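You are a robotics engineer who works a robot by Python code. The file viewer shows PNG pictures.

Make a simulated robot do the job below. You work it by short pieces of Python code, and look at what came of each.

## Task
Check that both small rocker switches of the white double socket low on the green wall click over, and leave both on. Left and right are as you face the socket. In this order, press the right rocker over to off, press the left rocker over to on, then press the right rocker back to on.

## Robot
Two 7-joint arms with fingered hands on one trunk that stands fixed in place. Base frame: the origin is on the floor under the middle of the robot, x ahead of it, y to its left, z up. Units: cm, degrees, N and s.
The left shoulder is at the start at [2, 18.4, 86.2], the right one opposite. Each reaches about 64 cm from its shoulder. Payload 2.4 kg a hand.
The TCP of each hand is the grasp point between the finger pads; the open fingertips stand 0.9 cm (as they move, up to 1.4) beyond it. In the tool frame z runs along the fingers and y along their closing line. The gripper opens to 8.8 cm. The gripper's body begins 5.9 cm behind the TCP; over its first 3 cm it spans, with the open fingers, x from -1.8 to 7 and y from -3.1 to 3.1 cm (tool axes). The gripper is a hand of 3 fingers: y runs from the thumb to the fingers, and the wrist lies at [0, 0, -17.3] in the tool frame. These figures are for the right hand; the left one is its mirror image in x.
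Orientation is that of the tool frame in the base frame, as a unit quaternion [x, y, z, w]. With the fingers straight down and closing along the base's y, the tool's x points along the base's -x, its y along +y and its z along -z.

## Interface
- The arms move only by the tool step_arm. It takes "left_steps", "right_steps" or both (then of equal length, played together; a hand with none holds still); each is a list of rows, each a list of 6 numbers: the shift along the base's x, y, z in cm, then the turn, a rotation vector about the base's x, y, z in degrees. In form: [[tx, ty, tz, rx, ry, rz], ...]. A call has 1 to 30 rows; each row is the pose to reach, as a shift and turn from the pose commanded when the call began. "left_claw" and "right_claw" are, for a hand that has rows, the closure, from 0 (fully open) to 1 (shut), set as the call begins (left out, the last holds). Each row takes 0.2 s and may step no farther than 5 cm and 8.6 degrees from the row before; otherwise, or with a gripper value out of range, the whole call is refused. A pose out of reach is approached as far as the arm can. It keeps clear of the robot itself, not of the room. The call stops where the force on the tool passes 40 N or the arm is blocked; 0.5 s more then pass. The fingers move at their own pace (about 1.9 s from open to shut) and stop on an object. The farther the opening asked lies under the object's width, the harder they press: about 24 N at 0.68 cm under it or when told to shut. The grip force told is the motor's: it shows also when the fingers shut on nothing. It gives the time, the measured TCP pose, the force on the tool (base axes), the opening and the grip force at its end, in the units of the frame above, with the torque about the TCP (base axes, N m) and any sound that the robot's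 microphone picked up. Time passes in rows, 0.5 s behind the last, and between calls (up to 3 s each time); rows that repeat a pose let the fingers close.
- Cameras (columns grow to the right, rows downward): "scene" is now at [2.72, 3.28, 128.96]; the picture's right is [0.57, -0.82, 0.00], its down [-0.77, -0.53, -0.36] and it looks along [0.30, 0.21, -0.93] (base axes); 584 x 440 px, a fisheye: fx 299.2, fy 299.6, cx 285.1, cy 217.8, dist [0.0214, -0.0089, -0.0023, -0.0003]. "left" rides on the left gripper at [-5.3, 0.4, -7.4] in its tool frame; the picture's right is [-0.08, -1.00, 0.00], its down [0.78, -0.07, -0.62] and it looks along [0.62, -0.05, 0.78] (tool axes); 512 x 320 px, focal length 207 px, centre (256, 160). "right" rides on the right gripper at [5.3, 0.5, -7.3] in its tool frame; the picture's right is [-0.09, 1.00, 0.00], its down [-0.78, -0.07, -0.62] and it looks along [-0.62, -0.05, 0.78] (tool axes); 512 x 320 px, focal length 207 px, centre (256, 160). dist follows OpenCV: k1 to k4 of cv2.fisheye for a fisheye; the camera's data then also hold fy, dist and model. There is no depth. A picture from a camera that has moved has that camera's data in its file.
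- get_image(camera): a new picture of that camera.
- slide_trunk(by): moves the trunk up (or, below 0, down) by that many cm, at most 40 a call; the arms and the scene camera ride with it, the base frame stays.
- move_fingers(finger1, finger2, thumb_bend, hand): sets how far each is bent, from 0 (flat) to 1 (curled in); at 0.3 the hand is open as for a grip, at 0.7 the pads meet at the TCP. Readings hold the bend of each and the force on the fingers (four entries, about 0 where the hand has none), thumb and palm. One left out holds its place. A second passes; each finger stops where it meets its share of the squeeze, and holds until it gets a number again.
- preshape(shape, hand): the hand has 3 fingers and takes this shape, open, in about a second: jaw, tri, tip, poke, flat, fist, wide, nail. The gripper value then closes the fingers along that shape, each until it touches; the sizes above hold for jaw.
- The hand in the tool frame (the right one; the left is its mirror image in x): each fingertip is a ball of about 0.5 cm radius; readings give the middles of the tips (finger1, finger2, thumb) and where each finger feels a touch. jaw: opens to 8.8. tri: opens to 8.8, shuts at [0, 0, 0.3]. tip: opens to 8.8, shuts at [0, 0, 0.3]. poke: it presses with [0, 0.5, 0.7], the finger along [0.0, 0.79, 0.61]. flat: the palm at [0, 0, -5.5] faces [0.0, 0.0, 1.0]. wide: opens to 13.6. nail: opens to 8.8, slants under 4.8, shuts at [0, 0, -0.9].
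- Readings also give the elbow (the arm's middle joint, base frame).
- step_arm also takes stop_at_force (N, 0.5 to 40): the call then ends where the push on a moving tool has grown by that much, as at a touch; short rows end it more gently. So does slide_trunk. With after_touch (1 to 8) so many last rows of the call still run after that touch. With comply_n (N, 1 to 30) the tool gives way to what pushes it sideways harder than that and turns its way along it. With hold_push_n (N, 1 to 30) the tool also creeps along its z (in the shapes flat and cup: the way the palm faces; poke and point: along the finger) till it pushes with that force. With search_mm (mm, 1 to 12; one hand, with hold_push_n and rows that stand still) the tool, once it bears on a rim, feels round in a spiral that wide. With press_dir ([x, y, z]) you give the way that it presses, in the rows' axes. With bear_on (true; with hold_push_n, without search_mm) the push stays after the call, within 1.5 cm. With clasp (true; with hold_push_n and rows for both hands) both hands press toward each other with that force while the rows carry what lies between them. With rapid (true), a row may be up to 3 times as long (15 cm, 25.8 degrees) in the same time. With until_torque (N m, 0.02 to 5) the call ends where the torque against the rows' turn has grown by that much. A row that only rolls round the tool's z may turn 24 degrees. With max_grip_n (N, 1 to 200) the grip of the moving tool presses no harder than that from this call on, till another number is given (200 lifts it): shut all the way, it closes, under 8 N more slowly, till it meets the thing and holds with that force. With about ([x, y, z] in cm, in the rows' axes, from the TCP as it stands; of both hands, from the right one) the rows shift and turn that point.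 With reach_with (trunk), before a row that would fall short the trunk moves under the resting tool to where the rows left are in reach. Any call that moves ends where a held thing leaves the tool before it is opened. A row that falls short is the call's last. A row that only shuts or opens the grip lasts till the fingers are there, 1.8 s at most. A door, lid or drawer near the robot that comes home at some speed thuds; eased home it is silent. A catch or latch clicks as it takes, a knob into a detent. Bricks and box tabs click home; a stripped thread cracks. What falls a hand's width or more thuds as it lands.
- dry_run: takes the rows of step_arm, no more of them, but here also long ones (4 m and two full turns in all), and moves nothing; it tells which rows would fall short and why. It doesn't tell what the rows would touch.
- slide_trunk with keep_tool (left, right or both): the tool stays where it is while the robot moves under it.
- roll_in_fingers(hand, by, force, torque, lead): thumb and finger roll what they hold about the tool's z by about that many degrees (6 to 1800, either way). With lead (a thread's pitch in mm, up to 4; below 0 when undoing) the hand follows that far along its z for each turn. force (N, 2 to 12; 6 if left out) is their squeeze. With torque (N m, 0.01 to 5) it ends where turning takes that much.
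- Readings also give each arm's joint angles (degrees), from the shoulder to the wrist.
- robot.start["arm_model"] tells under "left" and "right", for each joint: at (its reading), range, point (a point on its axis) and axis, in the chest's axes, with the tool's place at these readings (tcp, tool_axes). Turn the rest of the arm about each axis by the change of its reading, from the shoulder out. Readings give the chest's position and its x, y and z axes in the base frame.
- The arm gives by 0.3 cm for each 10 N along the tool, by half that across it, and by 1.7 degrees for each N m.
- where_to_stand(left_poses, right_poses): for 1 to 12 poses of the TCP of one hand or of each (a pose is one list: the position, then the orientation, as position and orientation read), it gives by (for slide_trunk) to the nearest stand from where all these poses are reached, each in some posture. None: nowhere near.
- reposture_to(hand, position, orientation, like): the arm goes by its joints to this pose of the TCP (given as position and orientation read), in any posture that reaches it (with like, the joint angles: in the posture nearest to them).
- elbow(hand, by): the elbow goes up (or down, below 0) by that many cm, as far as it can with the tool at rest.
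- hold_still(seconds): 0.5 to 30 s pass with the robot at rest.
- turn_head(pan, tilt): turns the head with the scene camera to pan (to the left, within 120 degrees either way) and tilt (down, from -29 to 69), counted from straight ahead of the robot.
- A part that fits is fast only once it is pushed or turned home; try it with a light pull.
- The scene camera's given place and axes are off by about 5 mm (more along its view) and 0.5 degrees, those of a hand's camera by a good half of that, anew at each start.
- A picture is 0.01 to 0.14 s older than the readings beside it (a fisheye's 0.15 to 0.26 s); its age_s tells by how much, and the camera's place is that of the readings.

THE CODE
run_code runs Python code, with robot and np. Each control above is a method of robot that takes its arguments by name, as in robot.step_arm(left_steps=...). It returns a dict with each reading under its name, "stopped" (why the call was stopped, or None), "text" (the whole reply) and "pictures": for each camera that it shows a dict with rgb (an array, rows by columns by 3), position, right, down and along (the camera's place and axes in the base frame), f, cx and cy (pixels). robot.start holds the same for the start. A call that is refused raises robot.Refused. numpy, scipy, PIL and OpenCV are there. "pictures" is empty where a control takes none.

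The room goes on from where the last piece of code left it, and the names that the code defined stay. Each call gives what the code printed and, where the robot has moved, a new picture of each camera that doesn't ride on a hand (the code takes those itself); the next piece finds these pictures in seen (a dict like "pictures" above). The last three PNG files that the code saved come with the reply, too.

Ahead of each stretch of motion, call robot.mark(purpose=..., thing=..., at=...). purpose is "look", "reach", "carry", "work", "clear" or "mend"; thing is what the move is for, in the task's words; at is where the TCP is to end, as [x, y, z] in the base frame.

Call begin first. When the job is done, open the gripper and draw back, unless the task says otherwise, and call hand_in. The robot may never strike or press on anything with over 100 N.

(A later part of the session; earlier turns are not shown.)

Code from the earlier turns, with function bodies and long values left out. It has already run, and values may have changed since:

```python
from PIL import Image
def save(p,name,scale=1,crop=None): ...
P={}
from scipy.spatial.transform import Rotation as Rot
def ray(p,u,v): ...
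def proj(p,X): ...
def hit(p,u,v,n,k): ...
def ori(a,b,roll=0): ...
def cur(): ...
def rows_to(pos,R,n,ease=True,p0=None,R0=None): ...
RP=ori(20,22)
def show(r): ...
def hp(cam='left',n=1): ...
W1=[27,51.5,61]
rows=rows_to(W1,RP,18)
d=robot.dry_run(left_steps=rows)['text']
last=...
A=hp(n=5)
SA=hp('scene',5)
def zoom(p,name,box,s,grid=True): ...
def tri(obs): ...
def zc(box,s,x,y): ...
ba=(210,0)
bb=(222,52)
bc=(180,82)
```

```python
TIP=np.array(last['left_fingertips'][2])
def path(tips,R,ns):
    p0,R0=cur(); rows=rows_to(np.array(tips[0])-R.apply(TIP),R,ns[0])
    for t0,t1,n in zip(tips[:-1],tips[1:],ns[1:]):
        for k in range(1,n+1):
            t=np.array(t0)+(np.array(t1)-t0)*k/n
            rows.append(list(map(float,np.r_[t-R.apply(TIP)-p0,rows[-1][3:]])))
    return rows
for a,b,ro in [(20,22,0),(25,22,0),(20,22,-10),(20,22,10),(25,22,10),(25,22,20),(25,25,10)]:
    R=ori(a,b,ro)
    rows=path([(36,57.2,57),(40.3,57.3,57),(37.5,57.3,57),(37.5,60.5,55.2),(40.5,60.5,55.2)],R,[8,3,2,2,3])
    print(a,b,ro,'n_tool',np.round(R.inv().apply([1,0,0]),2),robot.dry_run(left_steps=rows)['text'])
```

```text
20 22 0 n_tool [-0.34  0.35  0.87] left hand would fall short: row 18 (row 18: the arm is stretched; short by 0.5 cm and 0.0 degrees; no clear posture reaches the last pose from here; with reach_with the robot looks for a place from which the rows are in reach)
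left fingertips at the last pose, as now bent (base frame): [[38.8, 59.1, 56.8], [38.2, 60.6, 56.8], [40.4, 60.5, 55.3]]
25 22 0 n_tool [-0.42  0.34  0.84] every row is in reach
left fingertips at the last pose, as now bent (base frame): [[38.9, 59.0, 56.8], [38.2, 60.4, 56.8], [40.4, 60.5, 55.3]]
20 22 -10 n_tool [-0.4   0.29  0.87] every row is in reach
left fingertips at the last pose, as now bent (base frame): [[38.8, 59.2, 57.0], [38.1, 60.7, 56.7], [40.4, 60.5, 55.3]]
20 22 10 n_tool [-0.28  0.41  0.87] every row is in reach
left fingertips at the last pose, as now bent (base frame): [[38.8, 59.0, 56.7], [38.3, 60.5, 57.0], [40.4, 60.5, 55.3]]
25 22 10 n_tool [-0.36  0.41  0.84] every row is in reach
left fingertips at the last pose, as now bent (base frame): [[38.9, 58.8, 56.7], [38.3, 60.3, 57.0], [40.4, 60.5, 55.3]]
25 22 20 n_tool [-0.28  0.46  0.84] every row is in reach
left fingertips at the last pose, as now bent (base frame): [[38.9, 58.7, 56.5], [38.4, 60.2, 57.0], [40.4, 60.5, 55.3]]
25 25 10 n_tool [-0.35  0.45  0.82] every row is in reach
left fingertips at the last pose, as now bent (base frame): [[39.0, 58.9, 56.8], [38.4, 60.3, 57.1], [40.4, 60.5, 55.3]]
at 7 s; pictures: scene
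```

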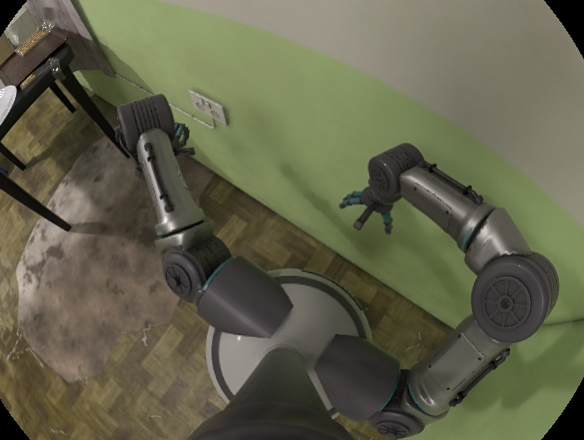

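```python
RP=ori(27,18,0)
rows=path([(36,57.2,57),(40.3,57.3,57),(37.5,57.3,57),(37.5,60.5,55.2),(40.5,60.5,55.2)],RP,[8,3,2,2,3])
d=robot.dry_run(left_steps=rows)['text']; print(d)
if d.startswith('every row'):
    tgt=np.array([36,57.0,57])-RP.apply(TIP)
    robot.mark(purpose='reach',thing='right rocker switch',at=list(map(float,tgt)))
    last=robot.step_arm(left_steps=rows_to(tgt,RP,8))
    show(last)
    B=hp(n=5); save(B,'left.png',2.5)
    zoom(B,'b.png',(190,20,350,180),7)
```

```text
every row is in reach
left fingertips at the last pose, as now bent (base frame): [[38.9, 58.8, 56.7], [38.1, 60.3, 56.7], [40.4, 60.5, 55.3]]
stopped: None
t: 9.1
left_position: [35.7, 56.98, 57.09]
left_orientation: [0.421, 0.69, 0.502, 0.308]
left_contact_force: [-0.1, -0.1, 0.5]
left_wrist_torque: [0.03, 0.0, 0.0]
left_opening: 0.0
left_finger_force: 0.0
left_shape: poke
left_bend: [0.81, 0.81, 0.34]
left_finger forces: [0.0, 0.1, 0.1, 0.1, 0.0, 0.0]
left_fingertips: [[-0.76, 0.75, -2.24], [0.8, 0.68, -2.26], [0.03, -0.01, 0.33]]
left_joint angles: [108.2, 54.4, -19.3, 73.5, 141.6, -51.8, -159.1]
left_elbow: [15.32, 38.66, 81.11]
left joints allow a turn about the tool's z of: [40.0, -360.0]
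trunk travel left (down, up): [-0.5, 82.5]
chest position: [-0.05, 0.08, 79.21]
head pan, tilt: [34.8, 68.8]
at 9 s; pictures: scene, left.png, b.png
```

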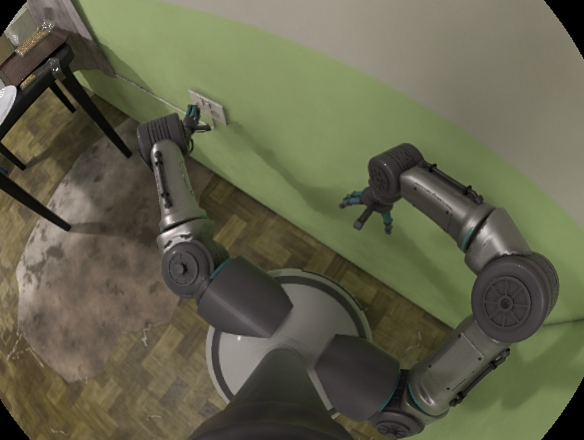

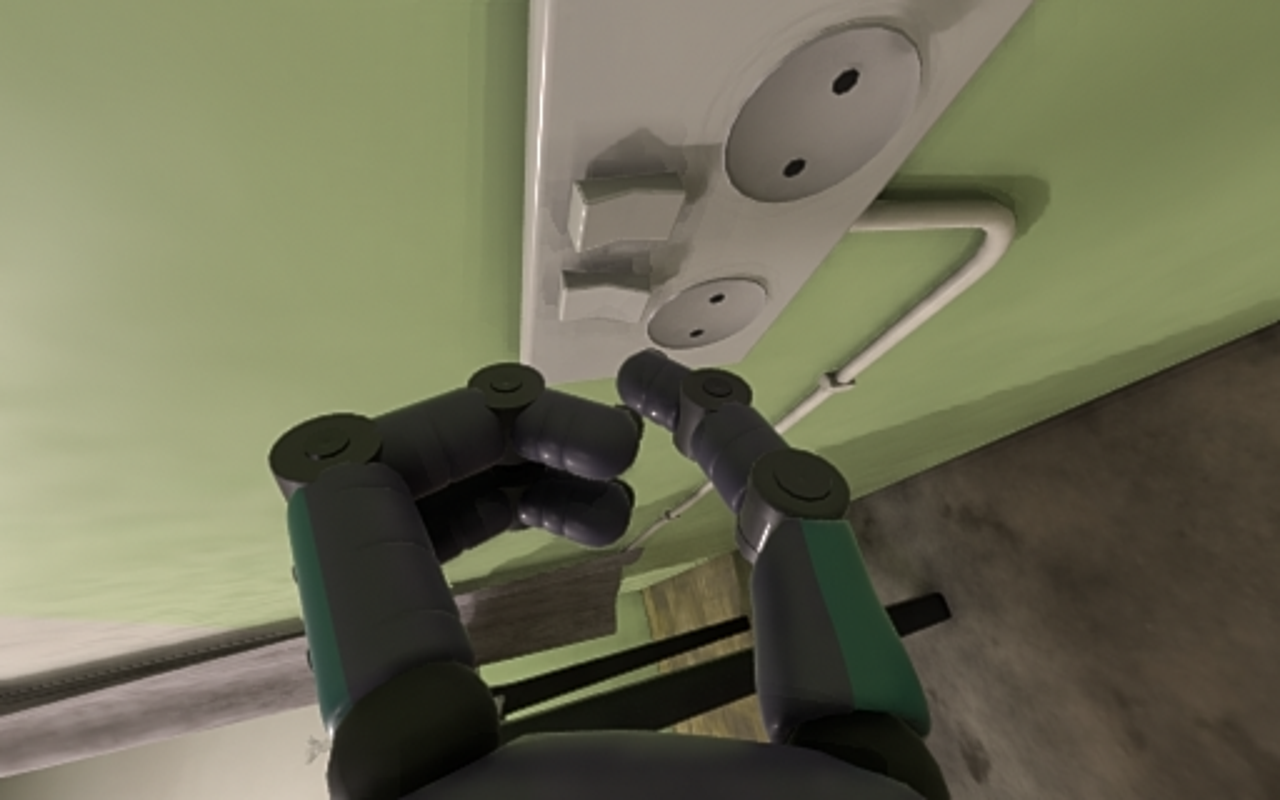

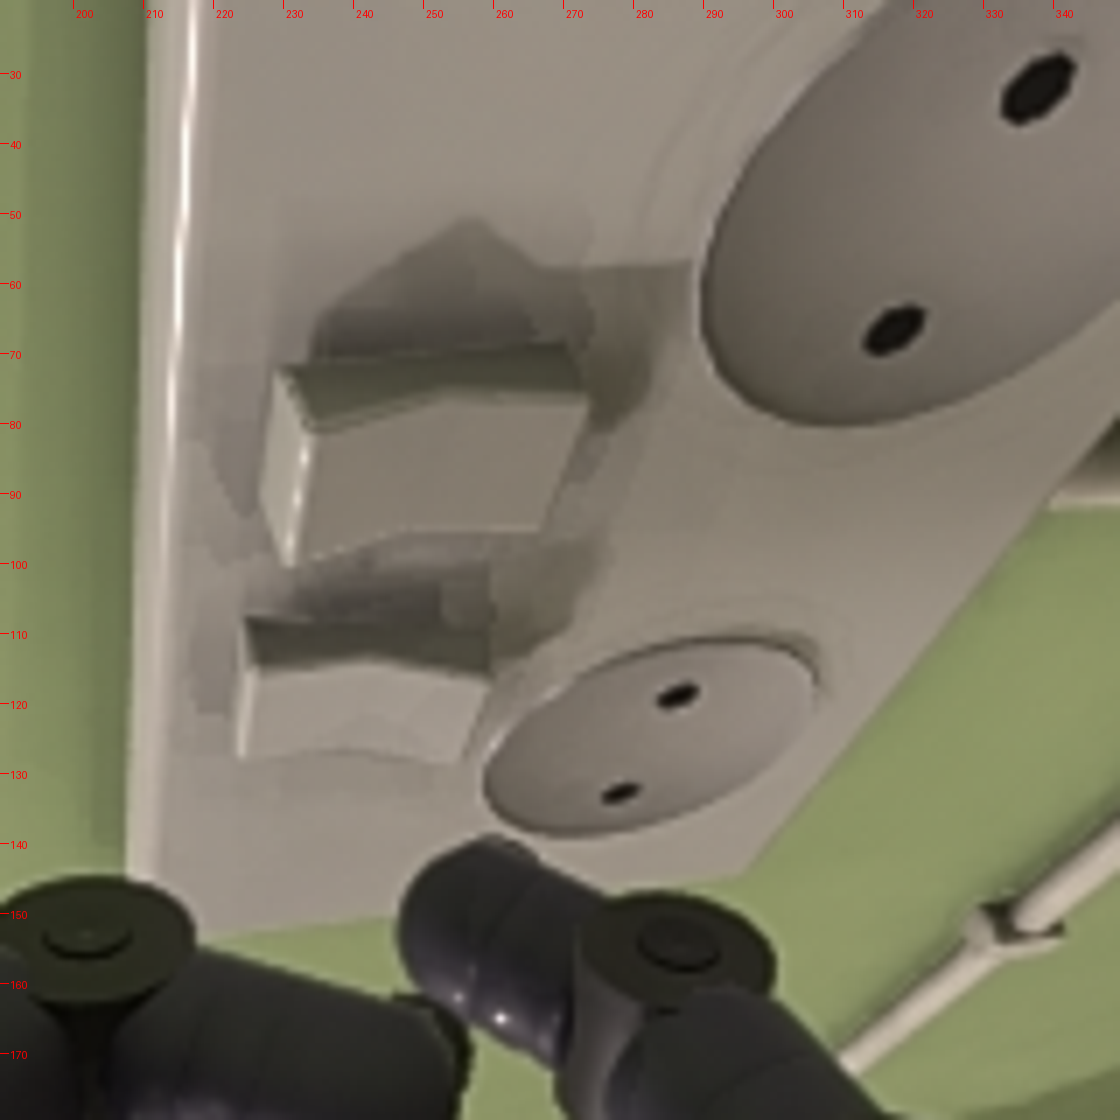

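```python
bB=(190,20)
print({k:v for k,v in B.items() if k!='rgb'})
def blob(p,u,v,r=7):
    g=p['rgb'].astype(float).mean(2); u0,v0=int(round(u)),int(round(v))
    w=g[v0-r:v0+r+1,u0-r:u0+r+1]; bg=np.median(np.r_[w[0],w[-1],w[:,0],w[:,-1]]); m=np.clip(bg*0.8-w,0,None)
    yy,xx=np.mgrid[-r:r+1,-r:r+1]; return u0+(m*xx).sum()/m.sum(), v0+(m*yy).sum()/m.sum()
HA=[blob(A,*zc(ba,8,*a),5) for a in [(605,362),(557,508),(462,791),(432,882)]]
HB=[blob(B,*zc(bB,7,*a),r) for a,r in [((1037,88),8),((893,330),7),((677,696),5),((620,794),4)]]
for a,b in zip(HA,HB): print('hole',np.round(a,1),np.round(b,1),tri([(A,*a),(B,*b)]))
print('BL',tri([(A,*zc(ba,8,538,980)),(B,*zc(bB,7,745,875))]))
feat={'Rtop_r':((305,345),(315,432)),'Rtop_l':((270,550),(295,566)),'Rmid_r':((450,298),(445,398)),'Rmid_l':((420,505),(405,530)),'Rbot_r':((645,308),(590,396)),'Rbot_l':((592,505),(538,530)),'Ltop_r':((212,755),(255,670)),'Ltop_l':((192,918),(243,758)),'Lmid_r':((365,738),(365,657)),'Lmid_l':((340,903),(340,750)),'Lbot_r':((540,760),(490,678)),'Lbot_l':((505,925),(455,765))}
for k,(a,b) in feat.items(): print(k,tri([(A,*zc(bb,18,*a)),(B,*zc(bB,7,*b))]))
pB,RB=cur()
print('tip',pB+RB.apply(TIP),proj(B,pB+RB.apply(TIP)))
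for f in last['left_fingertips']: print(proj(B,pB+RB.apply(f)))
zoom(B,'b.png',(215,125,305,205),12)
```

```text
{'position': array([31.92, 49.14, 59.68]), 'right': array([-0.234 , -0.2174, -0.9477]), 'down': array([-0.9011,  0.4144,  0.1274]), 'along': array([ 0.3649,  0.8838, -0.2929]), 'f': 207.1, 'cx': 256.0, 'cy': 160.0, 'age_s': 0.11}
hole [285.2  44.9] [337.8  32.2] (array([38.92, 53.69, 53.38]), [0.03, 0.03])
hole [279.1  63.1] [317.3  66.7] (array([38.9 , 55.44, 53.4 ]), [0.0, 0.0])
hole [267.3  98.2] [286.4 119. ] (array([39.11, 60.02, 53.28]), [0.06, 0.06])
hole [263.5 109.9] [278.1 132.9] (array([39.27, 62.07, 53.16]), [0.06, 0.06])
BL (array([39.48, 64.97, 50.29]), [0.07, 0.07])
Rtop_r (array([38.7 , 56.04, 57.48]), [0.05, 0.05])
Rtop_l (array([38.68, 57.28, 57.49]), [0.07, 0.07])
Rmid_r (array([38.72, 55.8 , 56.69]), [0.08, 0.08])
Rmid_l (array([38.77, 57.08, 56.67]), [0.04, 0.04])
Rbot_r (array([38.85, 55.95, 55.57]), [0.04, 0.04])
Rbot_l (array([38.69, 57.05, 55.68]), [0.05, 0.05])
Ltop_r (array([38.98, 58.92, 57.56]), [0.05, 0.05])
Ltop_l (array([38.88, 60.07, 57.58]), [0.05, 0.05])
Lmid_r (array([38.99, 58.87, 56.63]), [0.05, 0.05])
Lmid_l (array([38.77, 59.92, 56.72]), [0.03, 0.03])
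Lbot_r (array([38.64, 58.8 , 55.65]), [0.06, 0.06])
Lbot_l (array([38.57, 60.01, 55.68]), [0.04, 0.04])
tip [35.96329644 57.14828392 56.97929541] [253.17027441 145.17585725]
[231.25856091 168.15270863]
[232.65086235 200.05065338]
[253.17027441 145.17585725]
at 9 s; pictures: b.png
```

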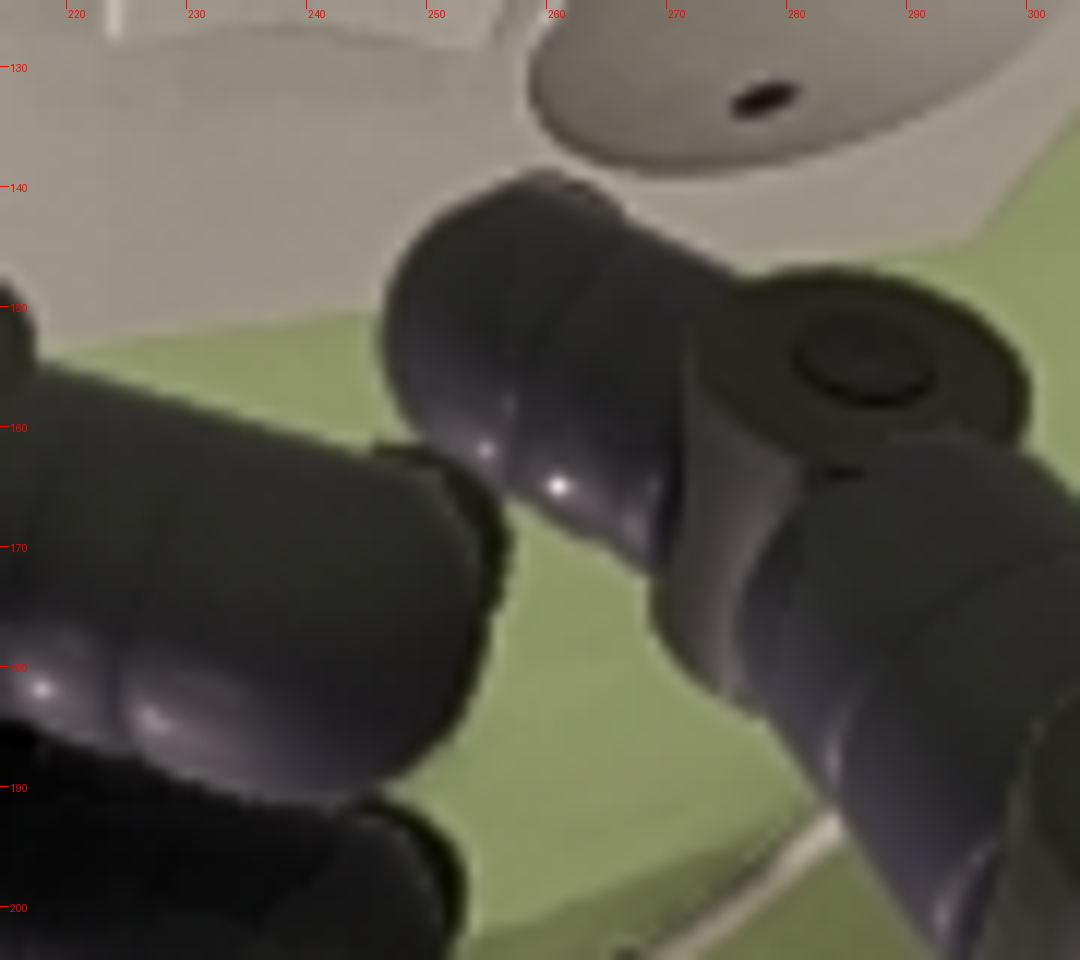

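```python
zoom(P['left'],'a.png',(120,105,175,160),16)
zoom(P['left'],'b.png',(338,138,393,193),16)
zoom(B,'c.png',(205,150,275,230),13)
print(robot.start['left_fingertips'])
```

```text
[[-0.81, 4.83, 0.31], [0.73, 4.96, 0.3], [-0.01, -5.02, 0.37]]
at 9 s; pictures: a.png, b.png, c.png
```

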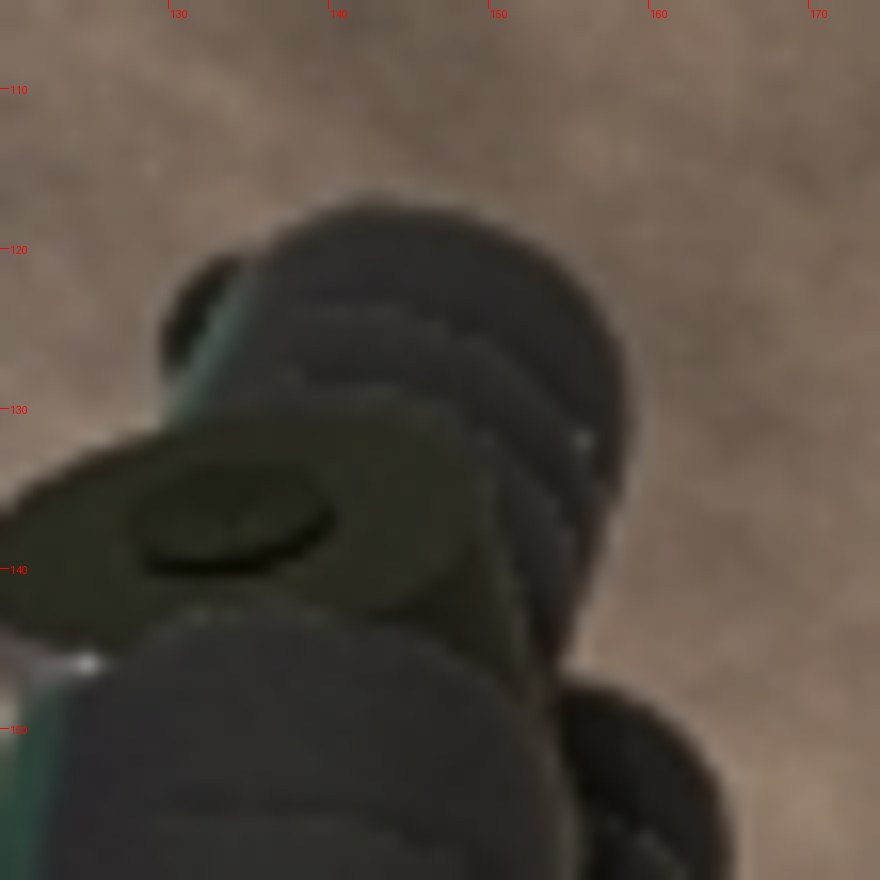

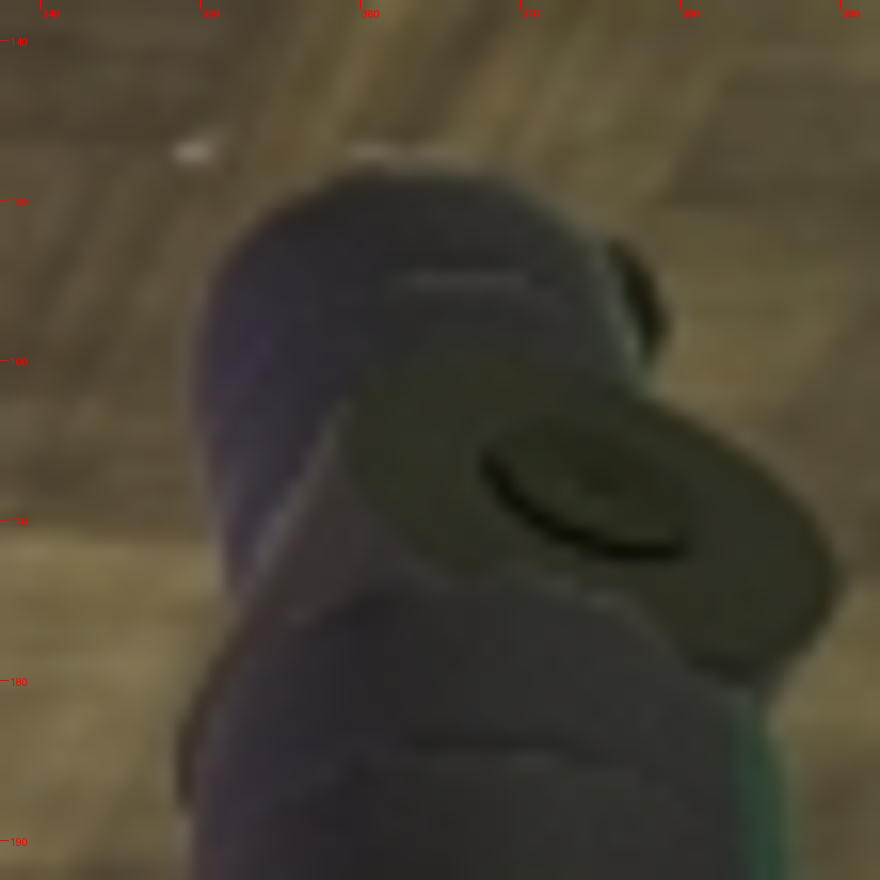

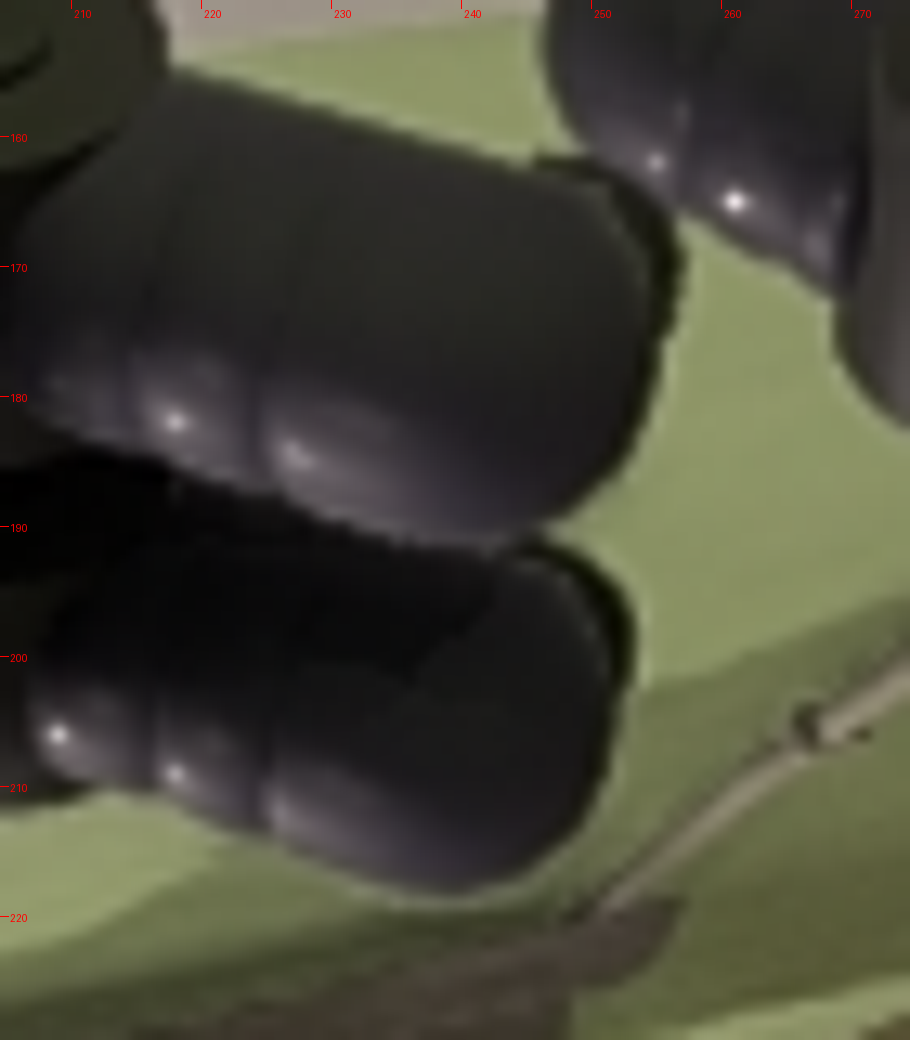

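```python
from scipy.optimize import least_squares
def camR(p): 
    M=np.c_[p['right'],p['down'],p['along']]; return Rot.from_matrix(M)
# nominal mount from readings
recs=[(P['left'],np.array(robot.start['left_position']),Rot.from_quat(robot.start['left_orientation'])),
      (A,np.array([27.04,51.49,60.92]),Rot.from_quat([0.478,0.678,0.458,0.32])),(B,pB,RB)]
ms=[];mr=[]
for p,t,R in recs:
    ms.append(R.inv().apply(p['position']-t)); mr.append(R.inv()*camR(p)); print(np.round(ms[-1],2),np.round(mr[-1].as_matrix().T,3).tolist())
m0=np.mean(ms,0); r0=Rot.concatenate(mr).mean()
tips=[([-0.8,4.9,0.32],(145.3,129.8)),([0,-5,0.32],(362.8,159.8)),([0,-0.01,0.33],(258,152.7)),([-0.8,0.715,-2.25],(240,176)),([0.8,0.715,-2.25],(238,204.5))]
def pj(c,R,X):
    q=R.inv().apply(np.array(X)-c); return np.stack([255.5+207.1*q[...,0]/q[...,2],159.5+207.1*q[...,1]/q[...,2]],-1)
def res(x):
    c=m0+x[:3]; R=r0*Rot.from_rotvec(x[3:],degrees=True)
    return np.r_[np.concatenate([(pj(c,R,X)-uv)/1.0 for X,uv in tips]),x[:3]/0.3,x[3:]/0.3]
s=least_squares(res,np.zeros(6)); print(np.round(s.x,2),np.round(s.fun,1))
mc=m0+s.x[:3]; rc=r0*Rot.from_rotvec(s.x[3:],degrees=True); print('mount',mc, 'cam-frame offs', r0.inv().apply(s.x[:3]))
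dm=s.x[:3]; dr=Rot.from_rotvec(s.x[3:],degrees=True)
def campose(p,t,R):
    c=0.5*((np.array(p['position'])+R.apply(dm))+(t+R.apply(mc)))
    Rc=Rot.concatenate([camR(p)*dr,R*rc]).mean()
    return c,Rc
views=[campose(*recs[1]),campose(*recs[2])]
names=list(feat)
obsH=[np.array(HA),np.array(HB)]
obsF=[np.array([zc(bb,18,*feat[k][0]) for k in names]),np.array([zc(bB,7,*feat[k][1]) for k in names])]
def model(x):
    X0,yc,zh,d1,d2,zr,dy,w,hm,L,al,tl=x[:12]
    H=np.array([[X0,yc+k,zh] for k in (-d1-d2,-d1+d2,d1-d2,d1+d2)])
    F=[]
    for sgn,t in ((-1,tl),(1,-tl)):
        for e in (1,0,-1):
            ang=np.radians(al+e*t)
            for sd in (-1,1):
                F.append([X0-hm-abs(e)*L*np.sin(ang),yc+sgn*dy+sd*w,zr+e*L*np.cos(ang)])
    return H,np.array(F)
def res2(x):
    H,F=model(x); out=[]
    for i,(c,R) in enumerate(views):
        e=x[12+6*i:18+6*i]; c2=c+e[:3]; R2=R*Rot.from_rotvec(e[3:],degrees=True)
        out+=[((pj(c2,R2,H)-obsH[i])/0.25).ravel(),((pj(c2,R2,F)-obsF[i])/0.7).ravel(),e[:3]/0.05,e[3:]/0.2]
    return np.concatenate(out)
x0=np.r_[39.5,58,53.2,3.2,0.95,56.7,1.4,0.6,0.5,1,10,8,np.zeros(12)]
s2=least_squares(res2,x0); print(np.round(s2.x,2), 'rms',np.sqrt(np.mean(s2.fun**2)))
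cov=np.linalg.inv(s2.jac.T@s2.jac); print(np.round(np.sqrt(np.diag(cov))[:12],2))
H,F=model(s2.x)
for k,f in zip(names,F): print(k,np.round(f,2))
```

```text
[-5.22  0.42 -7.2 ] [[-0.083, -0.997, -0.0], [0.781, -0.065, -0.621], [0.619, -0.052, 0.784]]
[-5.26  0.4  -7.24] [[-0.086, -0.996, 0.001], [0.78, -0.068, -0.622], [0.62, -0.053, 0.783]]
[-5.26  0.33 -7.39] [[-0.085, -0.996, -0.002], [0.779, -0.065, -0.623], [0.621, -0.054, 0.782]]
[-0.41  0.2  -0.16  0.12 -0.07 -0.04] [ 0.3 -0.8 -0.5 -0.7  0.1 -0.9 -0.2  0.2  0.2  1.7 -1.4  0.7 -0.5  0.4
 -0.2 -0.1]
mount [-5.66002573  0.58195307 -7.4416403 ] cam-frame offs [-0.16456185 -0.23446178 -0.39435893]
[ 3.972e+01  5.795e+01  5.305e+01  3.280e+00  9.500e-01  5.666e+01
  1.470e+00  6.600e-01  4.000e-01  1.030e+00  1.058e+01  7.620e+00
 -1.000e-02  1.000e-02  0.000e+00 -9.000e-02  1.700e-01 -1.000e-01
  1.000e-02 -1.000e-02 -0.000e+00  1.000e-02  1.100e-01 -6.000e-02] rms 0.5189125594198554
[0.12 0.12 0.1  0.04 0.01 0.07 0.02 0.02 0.03 0.02 1.39 0.83]
Rtop_r [39.   55.82 57.63]
Rtop_l [39.   57.14 57.63]
Rmid_r [39.32 55.82 56.66]
Rmid_l [39.32 57.14 56.66]
Rbot_r [39.27 55.82 55.63]
Rbot_l [39.27 57.14 55.63]
Ltop_r [39.27 58.76 57.68]
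Ltop_l [39.27 60.08 57.68]
Lmid_r [39.32 58.76 56.66]
Lmid_l [39.32 60.08 56.66]
Lbot_r [39.   58.76 55.68]
Lbot_l [39.   60.08 55.68]
at 9 s; pictures: none, as the robot has not moved
```

```python
TIP=np.array([0,-0.01,0.33])
tipc=rc.inv().apply(TIP-mc)
e=s2.x[18:24]; cB=views[1][0]+e[:3]; RcB=views[1][1]*Rot.from_rotvec(e[3:],degrees=True)
tipnow=cB+RcB.apply(tipc); print('tip',tipnow)
def lin(ds):
    return [list(map(float,np.r_[d,0,0,0])) for d in ds]
def ease(d,n):
    s=np.arange(1,n+1)/n; s=0.5*s+0.5*(3*s**2-2*s**3); return [np.array(d)*k for k in s]
T1=np.array([37.7,56.48,57.25])
robot.mark(purpose='reach',thing='right rocker switch',at=list(map(float,T1-RP.apply(TIP))))
last=robot.step_arm(left_steps=lin(ease(T1-tipnow,4)))
show(last)
C=hp(n=5); zoom(C,'b.png',(190,70,330,200),8)
def locate(p,guess):
    # camera pose from the four pin holes, with the readings as prior
    t,R=cur(); c,Rc=campose(p,t,R)
    uv=[];X=[]
    for h in H:
        q=pj(c,Rc,h)
        if 10<q[0]<500 and 10<q[1]<310:
            rr=int(np.clip(round(207*0.42/np.linalg.norm(h-c)),4,10))
            g=p['rgb'].astype(float).mean(2); u0,v0=np.round(q).astype(int)
            if np.median(g[v0-rr:v0+rr+1,u0-rr:u0+rr+1])<80: continue
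            b=blob(p,*q,rr); b=blob(p,*b,rr); print(' hole',np.round(q,1),np.round(b,1)); uv.append(b); X.append(h)
    def f(e):
        return np.r_[((pj(c+e[:3],Rc*Rot.from_rotvec(e[3:],degrees=True),np.array(X))-uv)/0.4).ravel(),e[:3]/0.07,e[3:]/0.2]
    e=least_squares(f,np.zeros(6)).x if X else np.zeros(6)
    c2=c+e[:3]; R2=Rc*Rot.from_rotvec(e[3:],degrees=True)
    return c2+R2.apply(tipc),c2,R2
tipC,cC,RC=locate(C,T1); print('tip',tipC)
print(np.round(pj(cC,RC,F),1))
```

```text
tip [35.91833084 57.07083205 56.94628976]
stopped: None
t: 10.4
left_position: [37.45, 56.41, 57.35]
left_orientation: [0.422, 0.69, 0.502, 0.307]
left_contact_force: [-0.5, 0.4, -0.6]
left_wrist_torque: [0.02, -0.01, -0.04]
left_opening: 0.0
left_finger_force: 0.0
left_shape: poke
left_bend: [0.81, 0.81, 0.34]
left_finger forces: [0.1, 0.0, 0.1, 0.0, 0.0, 0.0]
left_fingertips: [[-0.76, 0.75, -2.24], [0.8, 0.68, -2.26], [0.03, -0.01, 0.33]]
left_joint angles: [107.2, 52.0, -17.5, 72.1, 143.8, -49.5, -159.6]
left_elbow: [16.31, 37.96, 80.91]
left joints allow a turn about the tool's z of: [40.0, -360.0]
trunk travel left (down, up): [-0.5, 82.5]
chest position: [-0.05, 0.09, 79.21]
head pan, tilt: [34.8, 68.8]
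 hole [352.4  72.2] [350.8  71.6]
 hole [329.6 100.9] [328.5 100.9]
 hole [295.3 144. ] [291.4 149.1]
tip [37.94185335 56.71217692 56.98392539]
[[243.  122.6]
 [238.5 138.3]
 [262.  115.2]
 [255.7 131.1]
 [282.7 114.8]
 [274.3 130.3]
 [232.5 149.1]
 [229.9 159.2]
 [249.6 146.4]
 [245.5 156.4]
 [266.6 149.3]
 [261.1 159. ]]
at 10 s; pictures: scene, b.png
```

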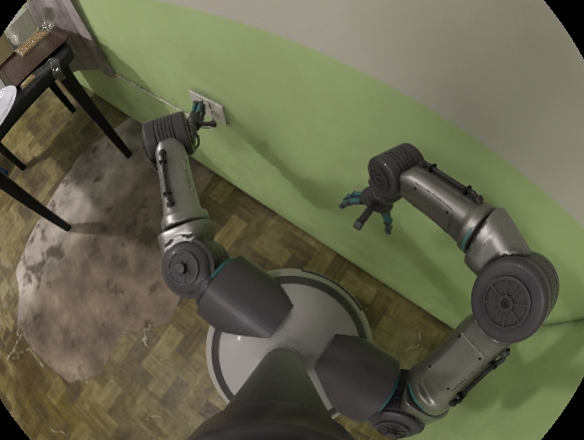

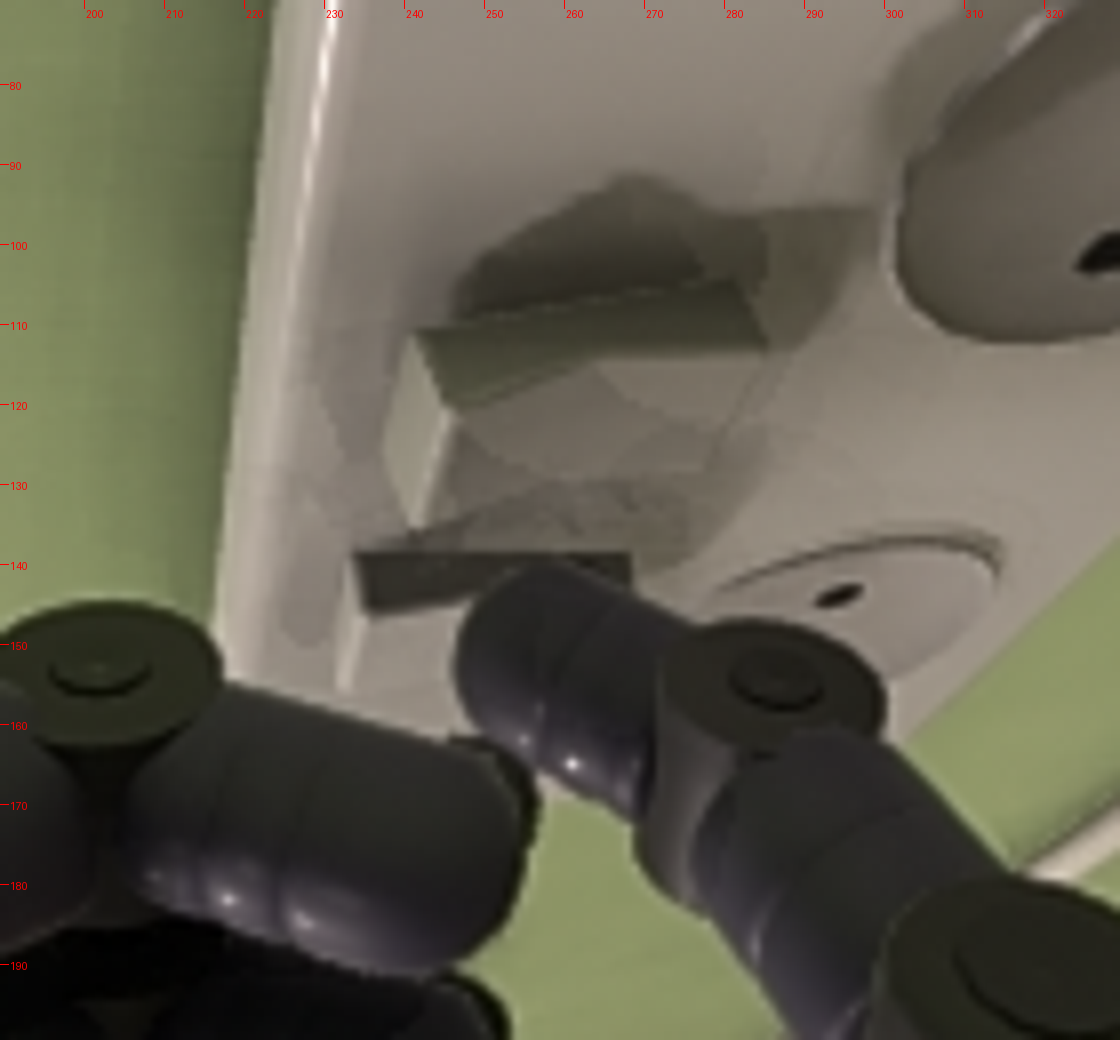

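```python
pC,RCt=cur()
bC=(190,70)
views3=views+[campose(C,pC,RCt)]
obsH3=[dict(enumerate(HA)),dict(enumerate(HB)),{0:(350.8,71.6),1:(328.5,100.9),2:zc(bC,8,839,595)}]
obsF3=[dict(enumerate(obsF[0])),dict(enumerate(obsF[1])),{0:zc(bC,8,455,415),1:zc(bC,8,420,535),2:zc(bC,8,590,358),3:zc(bC,8,545,482),4:zc(bC,8,768,350),5:zc(bC,8,700,472),6:zc(bC,8,367,617),7:zc(bC,8,348,692)}]
def res3(x):
    H,F=model(x); out=[]
    for i,(c,R) in enumerate(views3):
        e=x[12+6*i:18+6*i]; c2=c+e[:3]; R2=R*Rot.from_rotvec(e[3:],degrees=True)
        out+=[(pj(c2,R2,H[k])-uv)/0.25 for k,uv in obsH3[i].items()]+[(pj(c2,R2,F[k])-uv)/0.7 for k,uv in obsF3[i].items()]+[e[:3]/0.05,e[3:]/0.2]
    return np.concatenate(out)
s3=least_squares(res3,np.r_[s2.x,np.zeros(6)]); print(np.round(s3.x,2).tolist(),np.sqrt(np.mean(s3.fun**2)))
H,F=model(s3.x)
for k,f in zip(names,F): print(k,np.round(f,2))
e=s3.x[24:30]; cC=views3[2][0]+e[:3]; RC=views3[2][1]*Rot.from_rotvec(e[3:],degrees=True)
tipC=cC+RC.apply(tipc); print('tip',tipC,'by TCP',pC+RCt.apply(TIP))
```

```text
[39.73, 57.94, 53.09, 3.27, 0.95, 56.69, 1.46, 0.66, 0.4, 1.03, 10.76, 7.87, -0.0, 0.01, 0.01, -0.08, 0.12, -0.14, 0.0, -0.02, 0.02, 0.03, 0.07, -0.12, 0.0, 0.0, -0.03, 0.0, 0.01, 0.1] 0.5609386386870221
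Rtop_r [38.99 55.81 57.67]
Rtop_l [38.99 57.14 57.67]
Rmid_r [39.32 55.81 56.69]
Rmid_l [39.32 57.14 56.69]
Rbot_r [39.27 55.81 55.66]
Rbot_l [39.27 57.14 55.66]
Ltop_r [39.27 58.74 57.72]
Ltop_l [39.27 60.06 57.72]
Lmid_r [39.32 58.74 56.69]
Lmid_l [39.32 60.06 56.69]
Lbot_r [38.99 58.74 55.72]
Lbot_l [38.99 60.06 55.72]
tip [37.73175096 56.50385854 57.26006849] by TCP [37.72676257 56.55164065 57.23891264]
at 10 s; pictures: none, as the robot has not moved
```

```python
robot.mark(purpose='work',thing='right rocker switch',at=list(map(float,np.array([38.85,56.48,57.26])-RP.apply(TIP))))
xs=[0.3,0.55,0.72,0.86,1.0,1.12,1.24,1.36,1.45,0.8,0.1]
last=robot.step_arm(left_steps=lin([[x,0,0] for x in xs]),stop_at_force=8,after_touch=2)
show(last)
D=hp(n=5); zoom(D,'b.png',(190,70,330,200),8)
```

```text
stopped: None
t: 13.3
left_position: [37.02, 56.22, 57.32]
left_orientation: [0.421, 0.692, 0.501, 0.305]
left_contact_force: [0.1, 0.4, 0.0]
left_wrist_torque: [0.02, -0.03, -0.04]
left_opening: 0.0
left_finger_force: 0.1
left_shape: poke
left_bend: [0.81, 0.81, 0.34]
left_finger forces: [0.0, 0.1, 0.1, 0.1, 0.1, 0.0]
left_fingertips: [[-0.76, 0.75, -2.24], [0.8, 0.68, -2.26], [-0.04, -0.14, 0.25]]
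left_joint angles: [108.0, 52.3, -18.4, 73.5, 143.9, -50.3, -160.0]
left_elbow: [16.04, 38.05, 80.99]
left joints allow a turn about the tool's z of: [40.0, -360.0]
a touch in row 8; it went on from row 10
trunk travel left (down, up): [-0.5, 82.5]
chest position: [-0.05, 0.08, 79.21]
head pan, tilt: [34.8, 68.8]
heard: click
at 13 s; pictures: scene, b.png
```

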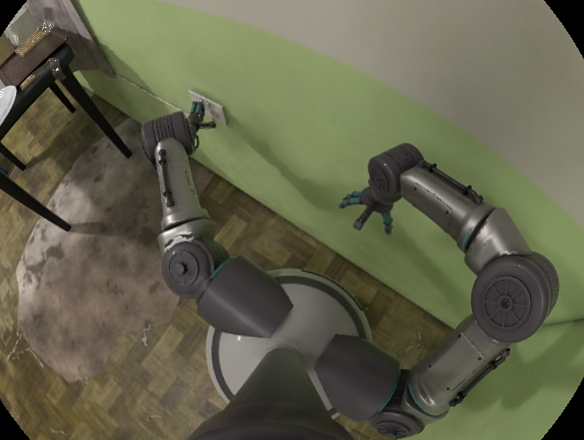

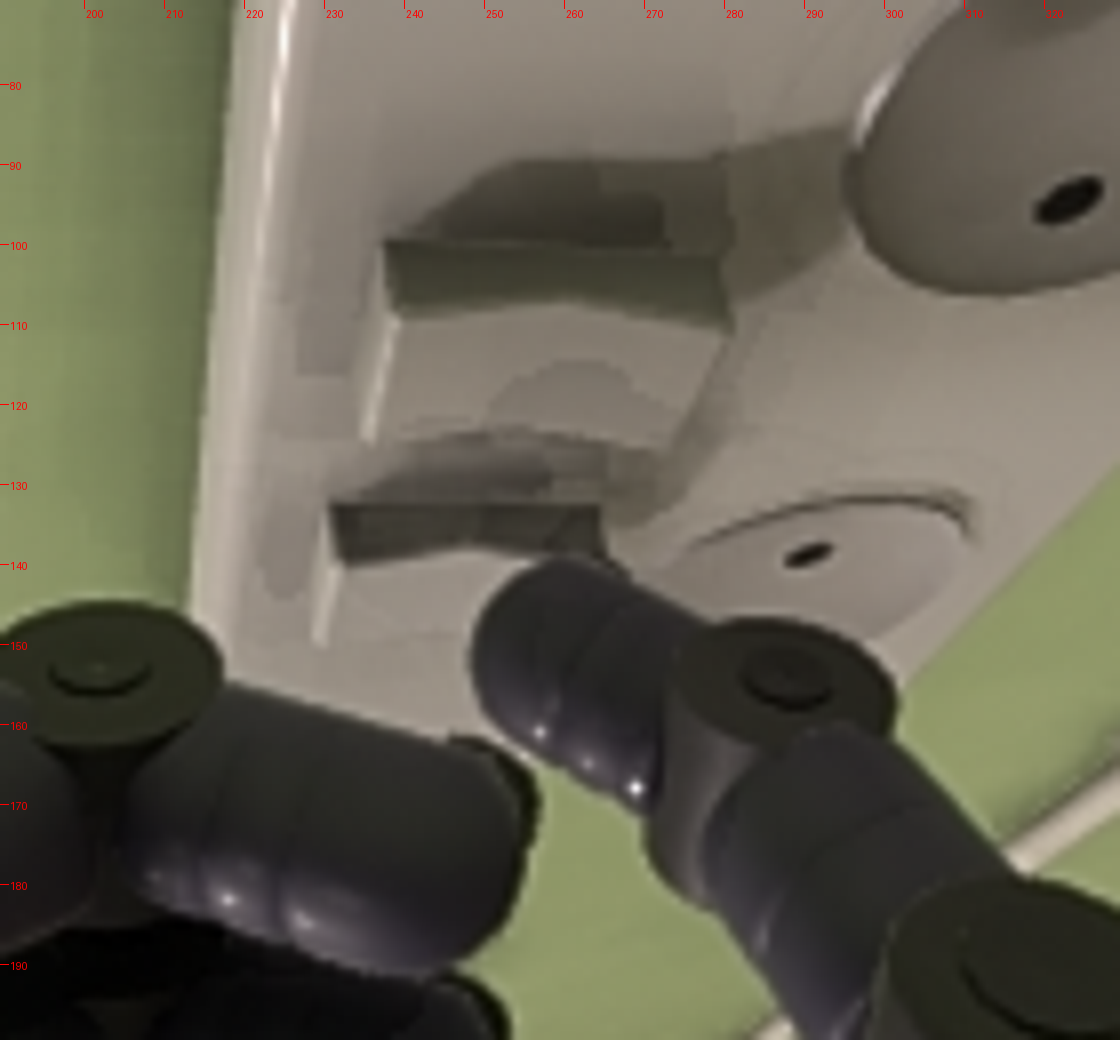

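```python
def locate(p,hs):
    t,R=cur(); c,Rc=campose(p,t,R)
    X=H[list(hs)]; uv=np.array(list(hs.values()))
    def f(e):
        return np.r_[((pj(c+e[:3],Rc*Rot.from_rotvec(e[3:],degrees=True),X)-uv)/0.4).ravel(),e[:3]/0.07,e[3:]/0.2]
    s=least_squares(f,np.zeros(6)); e=s.x
    c2=c+e[:3]; R2=Rc*Rot.from_rotvec(e[3:],degrees=True)
    print(' resid',np.round(s.fun,1))
    return c2+R2.apply(rc.inv().apply(TIP-mc))
def holes(p,ks=(0,1)):
    t,R=cur(); c,Rc=campose(p,t,R); out={}
    for k in ks:
        q=pj(c,Rc,H[k]); rr=int(np.clip(round(207*0.42/np.linalg.norm(H[k]-c)),4,10))
        b=blob(p,*q,rr); b=blob(p,*b,rr); print(' hole',k,np.round(q,1),np.round(b,1)); out[k]=b
    return out
TIP=np.array([0,-0.11,0.3])
hs=holes(D); hs[2]=zc(bC,8,809,555)
tipD=locate(D,hs); print(tipD, cur()[0]+cur()[1].apply(TIP))
T2=np.array([37.7,59.40,56.12])
robot.mark(purpose='reach',thing='left rocker switch',at=list(map(float,T2-RP.apply(TIP))))
last=robot.step_arm(left_steps=lin(ease(T2-tipD,5)))
show(last)
E=hp(n=5); zoom(E,'b.png',(180,30,340,190),7)
tipE=locate(E,holes(E)); print(tipE, cur()[0]+cur()[1].apply(TIP))
```

```text
hole 0 [344.   68.2] [344.   64.8]
 hole 1 [322.9  96.7] [323.2  94.7]
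 resid [ 0.5  1.2 -0.8 -0.5  0.4 -0.8 -0.7  1.5 -0.5 -0.1 -0.1  0.5]
[37.19926343 56.39721032 57.10264101] [37.24268349 56.33515594 57.12188091]
stopped: None
t: 14.7
left_position: [37.38, 59.43, 56.39]
left_orientation: [0.421, 0.692, 0.501, 0.305]
left_contact_force: [0.6, -0.4, -0.3]
left_wrist_torque: [0.04, 0.01, -0.03]
left_opening: 0.0
left_finger_force: 0.0
left_shape: poke
left_bend: [0.81, 0.81, 0.34]
left_finger forces: [0.0, 0.0, 0.1, 0.0, 0.0, 0.0]
left_fingertips: [[-0.76, 0.75, -2.24], [0.8, 0.68, -2.26], [-0.01, 0.01, 0.33]]
left_joint angles: [95.4, 54.1, -12.1, 56.6, 138.0, -45.3, -148.7]
left_elbow: [15.97, 38.23, 77.8]
left joints allow a turn about the tool's z of: [50.0, -350.0]
trunk travel left (down, up): [-0.5, 82.5]
chest position: [-0.05, 0.08, 79.21]
head pan, tilt: [34.8, 68.8]
Traceback (most recent call last):
  File "code19", line 25, in <module>
    tipE=locate(E,holes(E)); print(tipE, cur()[0]+cur()[1].apply(TIP))
                  ~~~~~^^^
  File "code19", line 15, in holes
    b=blob(p,*q,rr); b=blob(p,*b,rr); print(' hole',k,np.round(q,1),np.round(b,1)); out[k]=b
  File "code13", line 6, in blob
    w=g[v0-r:v0+r+1,u0-r:u0+r+1]; bg=np.median(np.r_[w[0],w[-1],w[:,0],w[:,-1]]); m=np.clip(bg*0.8-w,0,None)
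                                                     ~^^^
IndexError: index 0 is out of bounds for axis 0 with size 0
at 15 s; pictures: scene, b.png
```

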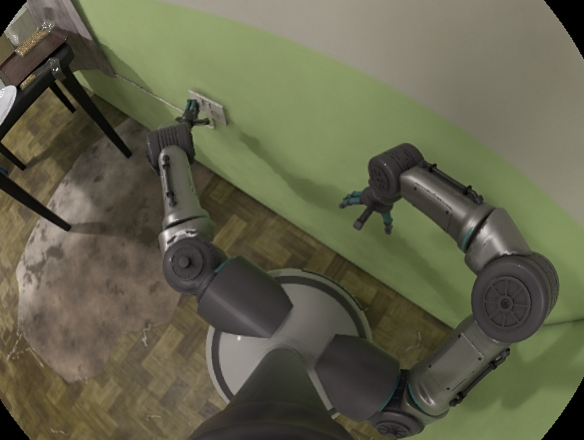

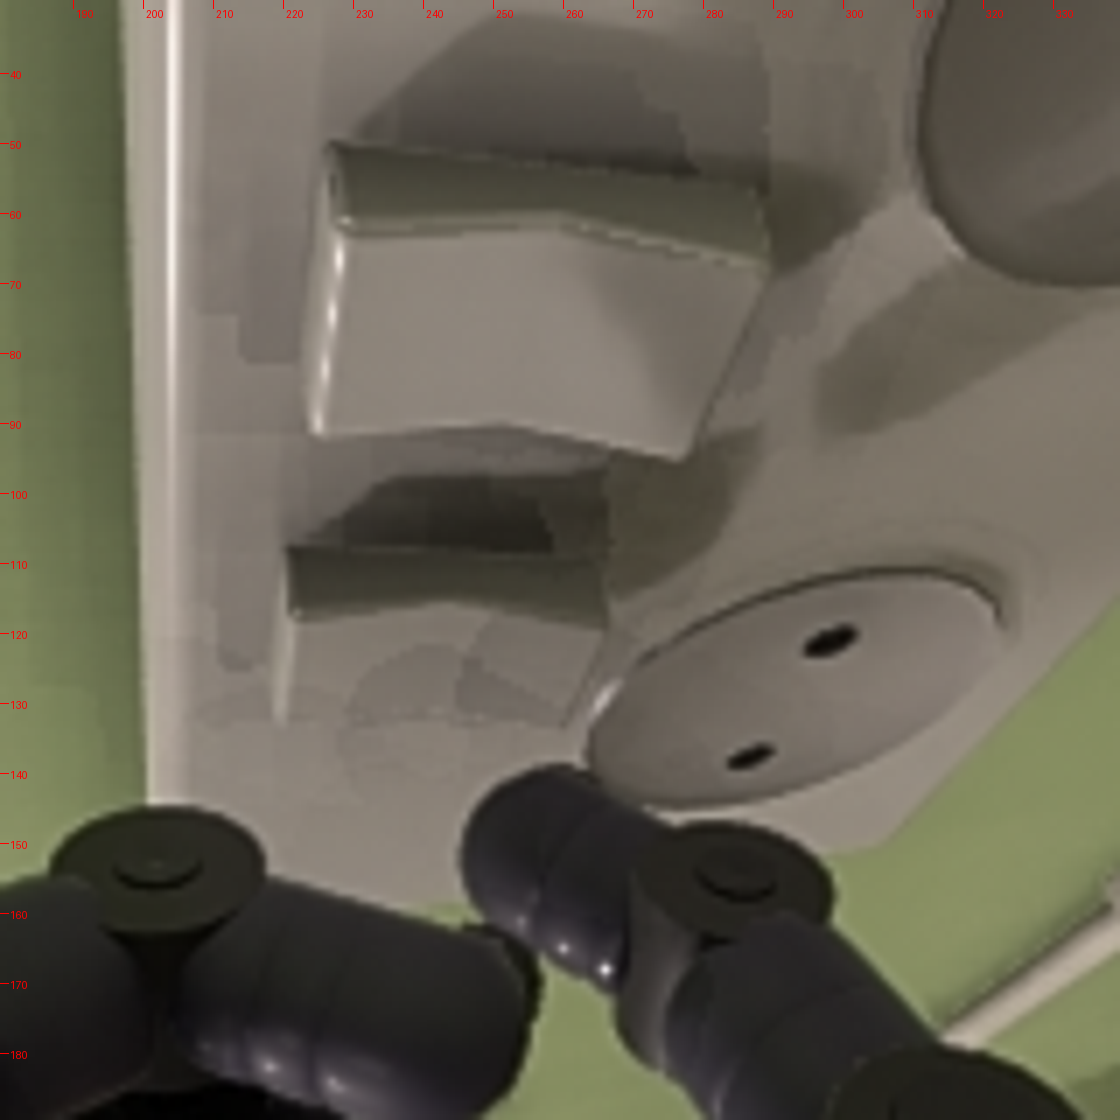

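```python
TIP=np.array([0,0.0,0.33])
bE=(180,30)
hs={2:blob(E,*zc(bE,7,830,640),6),3:zc(bE,7,751,757)}
try: hs.update(holes(E,(1,)))
except Exception as ex: print(ex)
tipE=locate(E,hs); print(tipE, cur()[0]+cur()[1].apply(TIP))
c,Rc=campose(E,*cur()); print(np.round(pj(c,Rc,F[6:]),1))
print([np.round(zc(bE,7,*q),1) for q in [(295,622),(283,720),(455,600),(430,710),(607,630),(562,727)]])
```

```text
hole 1 [347.6  48.1] [347.2  50.5]
 resid [ 0.4 -0.3  0.1  0.2 -0.3 -0.1  0.9 -0.5 -0.2  0.4  0.4 -0.3]
[37.72674331 59.44761686 56.28563003] [37.65847098 59.57405055 56.28702742]
[[222.7 115.6]
 [220.7 131.6]
 [244.9 113.1]
 [240.5 128.9]
 [266.7 117.5]
 [260.  132.6]]
[array([221.6, 118.4]), array([219.9, 132.4]), array([244.5, 115.2]), array([240.9, 130.9]), array([266.2, 119.5]), array([259.8, 133.4])]
at 15 s; pictures: none, as the robot has not moved
```

```python
robot.mark(purpose='work',thing='left rocker switch',at=list(map(float,np.array([38.85,59.4,56.1])-RP.apply(TIP))))
ds=[[x,-0.05,-0.18] for x in xs]; ds[0]=[0.3,-0.03,-0.12]
last=robot.step_arm(left_steps=lin(ds),stop_at_force=8,after_touch=2)
show(last)
G=hp(n=5); zoom(G,'b.png',(180,30,340,190),7)
```

```text
stopped: None
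t: 17.5
left_position: [37.02, 59.19, 56.41]
left_orientation: [0.421, 0.692, 0.501, 0.305]
left_contact_force: [-0.1, 0.3, 0.0]
left_wrist_torque: [-0.01, -0.01, 0.03]
left_opening: 0.0
left_finger_force: 0.2
left_shape: poke
left_bend: [0.81, 0.81, 0.34]
left_finger forces: [0.1, 0.0, 0.0, 0.0, 0.1, 0.0]
left_fingertips: [[-0.76, 0.75, -2.24], [0.8, 0.68, -2.26], [-0.01, 0.01, 0.33]]
left_joint angles: [96.4, 54.5, -12.6, 58.5, 138.3, -46.3, -150.0]
left_elbow: [15.69, 37.97, 77.96]
left joints allow a turn about the tool's z of: [50.0, -350.0]
a touch in row 8; it went on from row 10
trunk travel left (down, up): [-0.5, 82.5]
chest position: [-0.05, 0.09, 79.21]
head pan, tilt: [34.8, 68.8]
heard: click
at 18 s; pictures: scene, b.png
```

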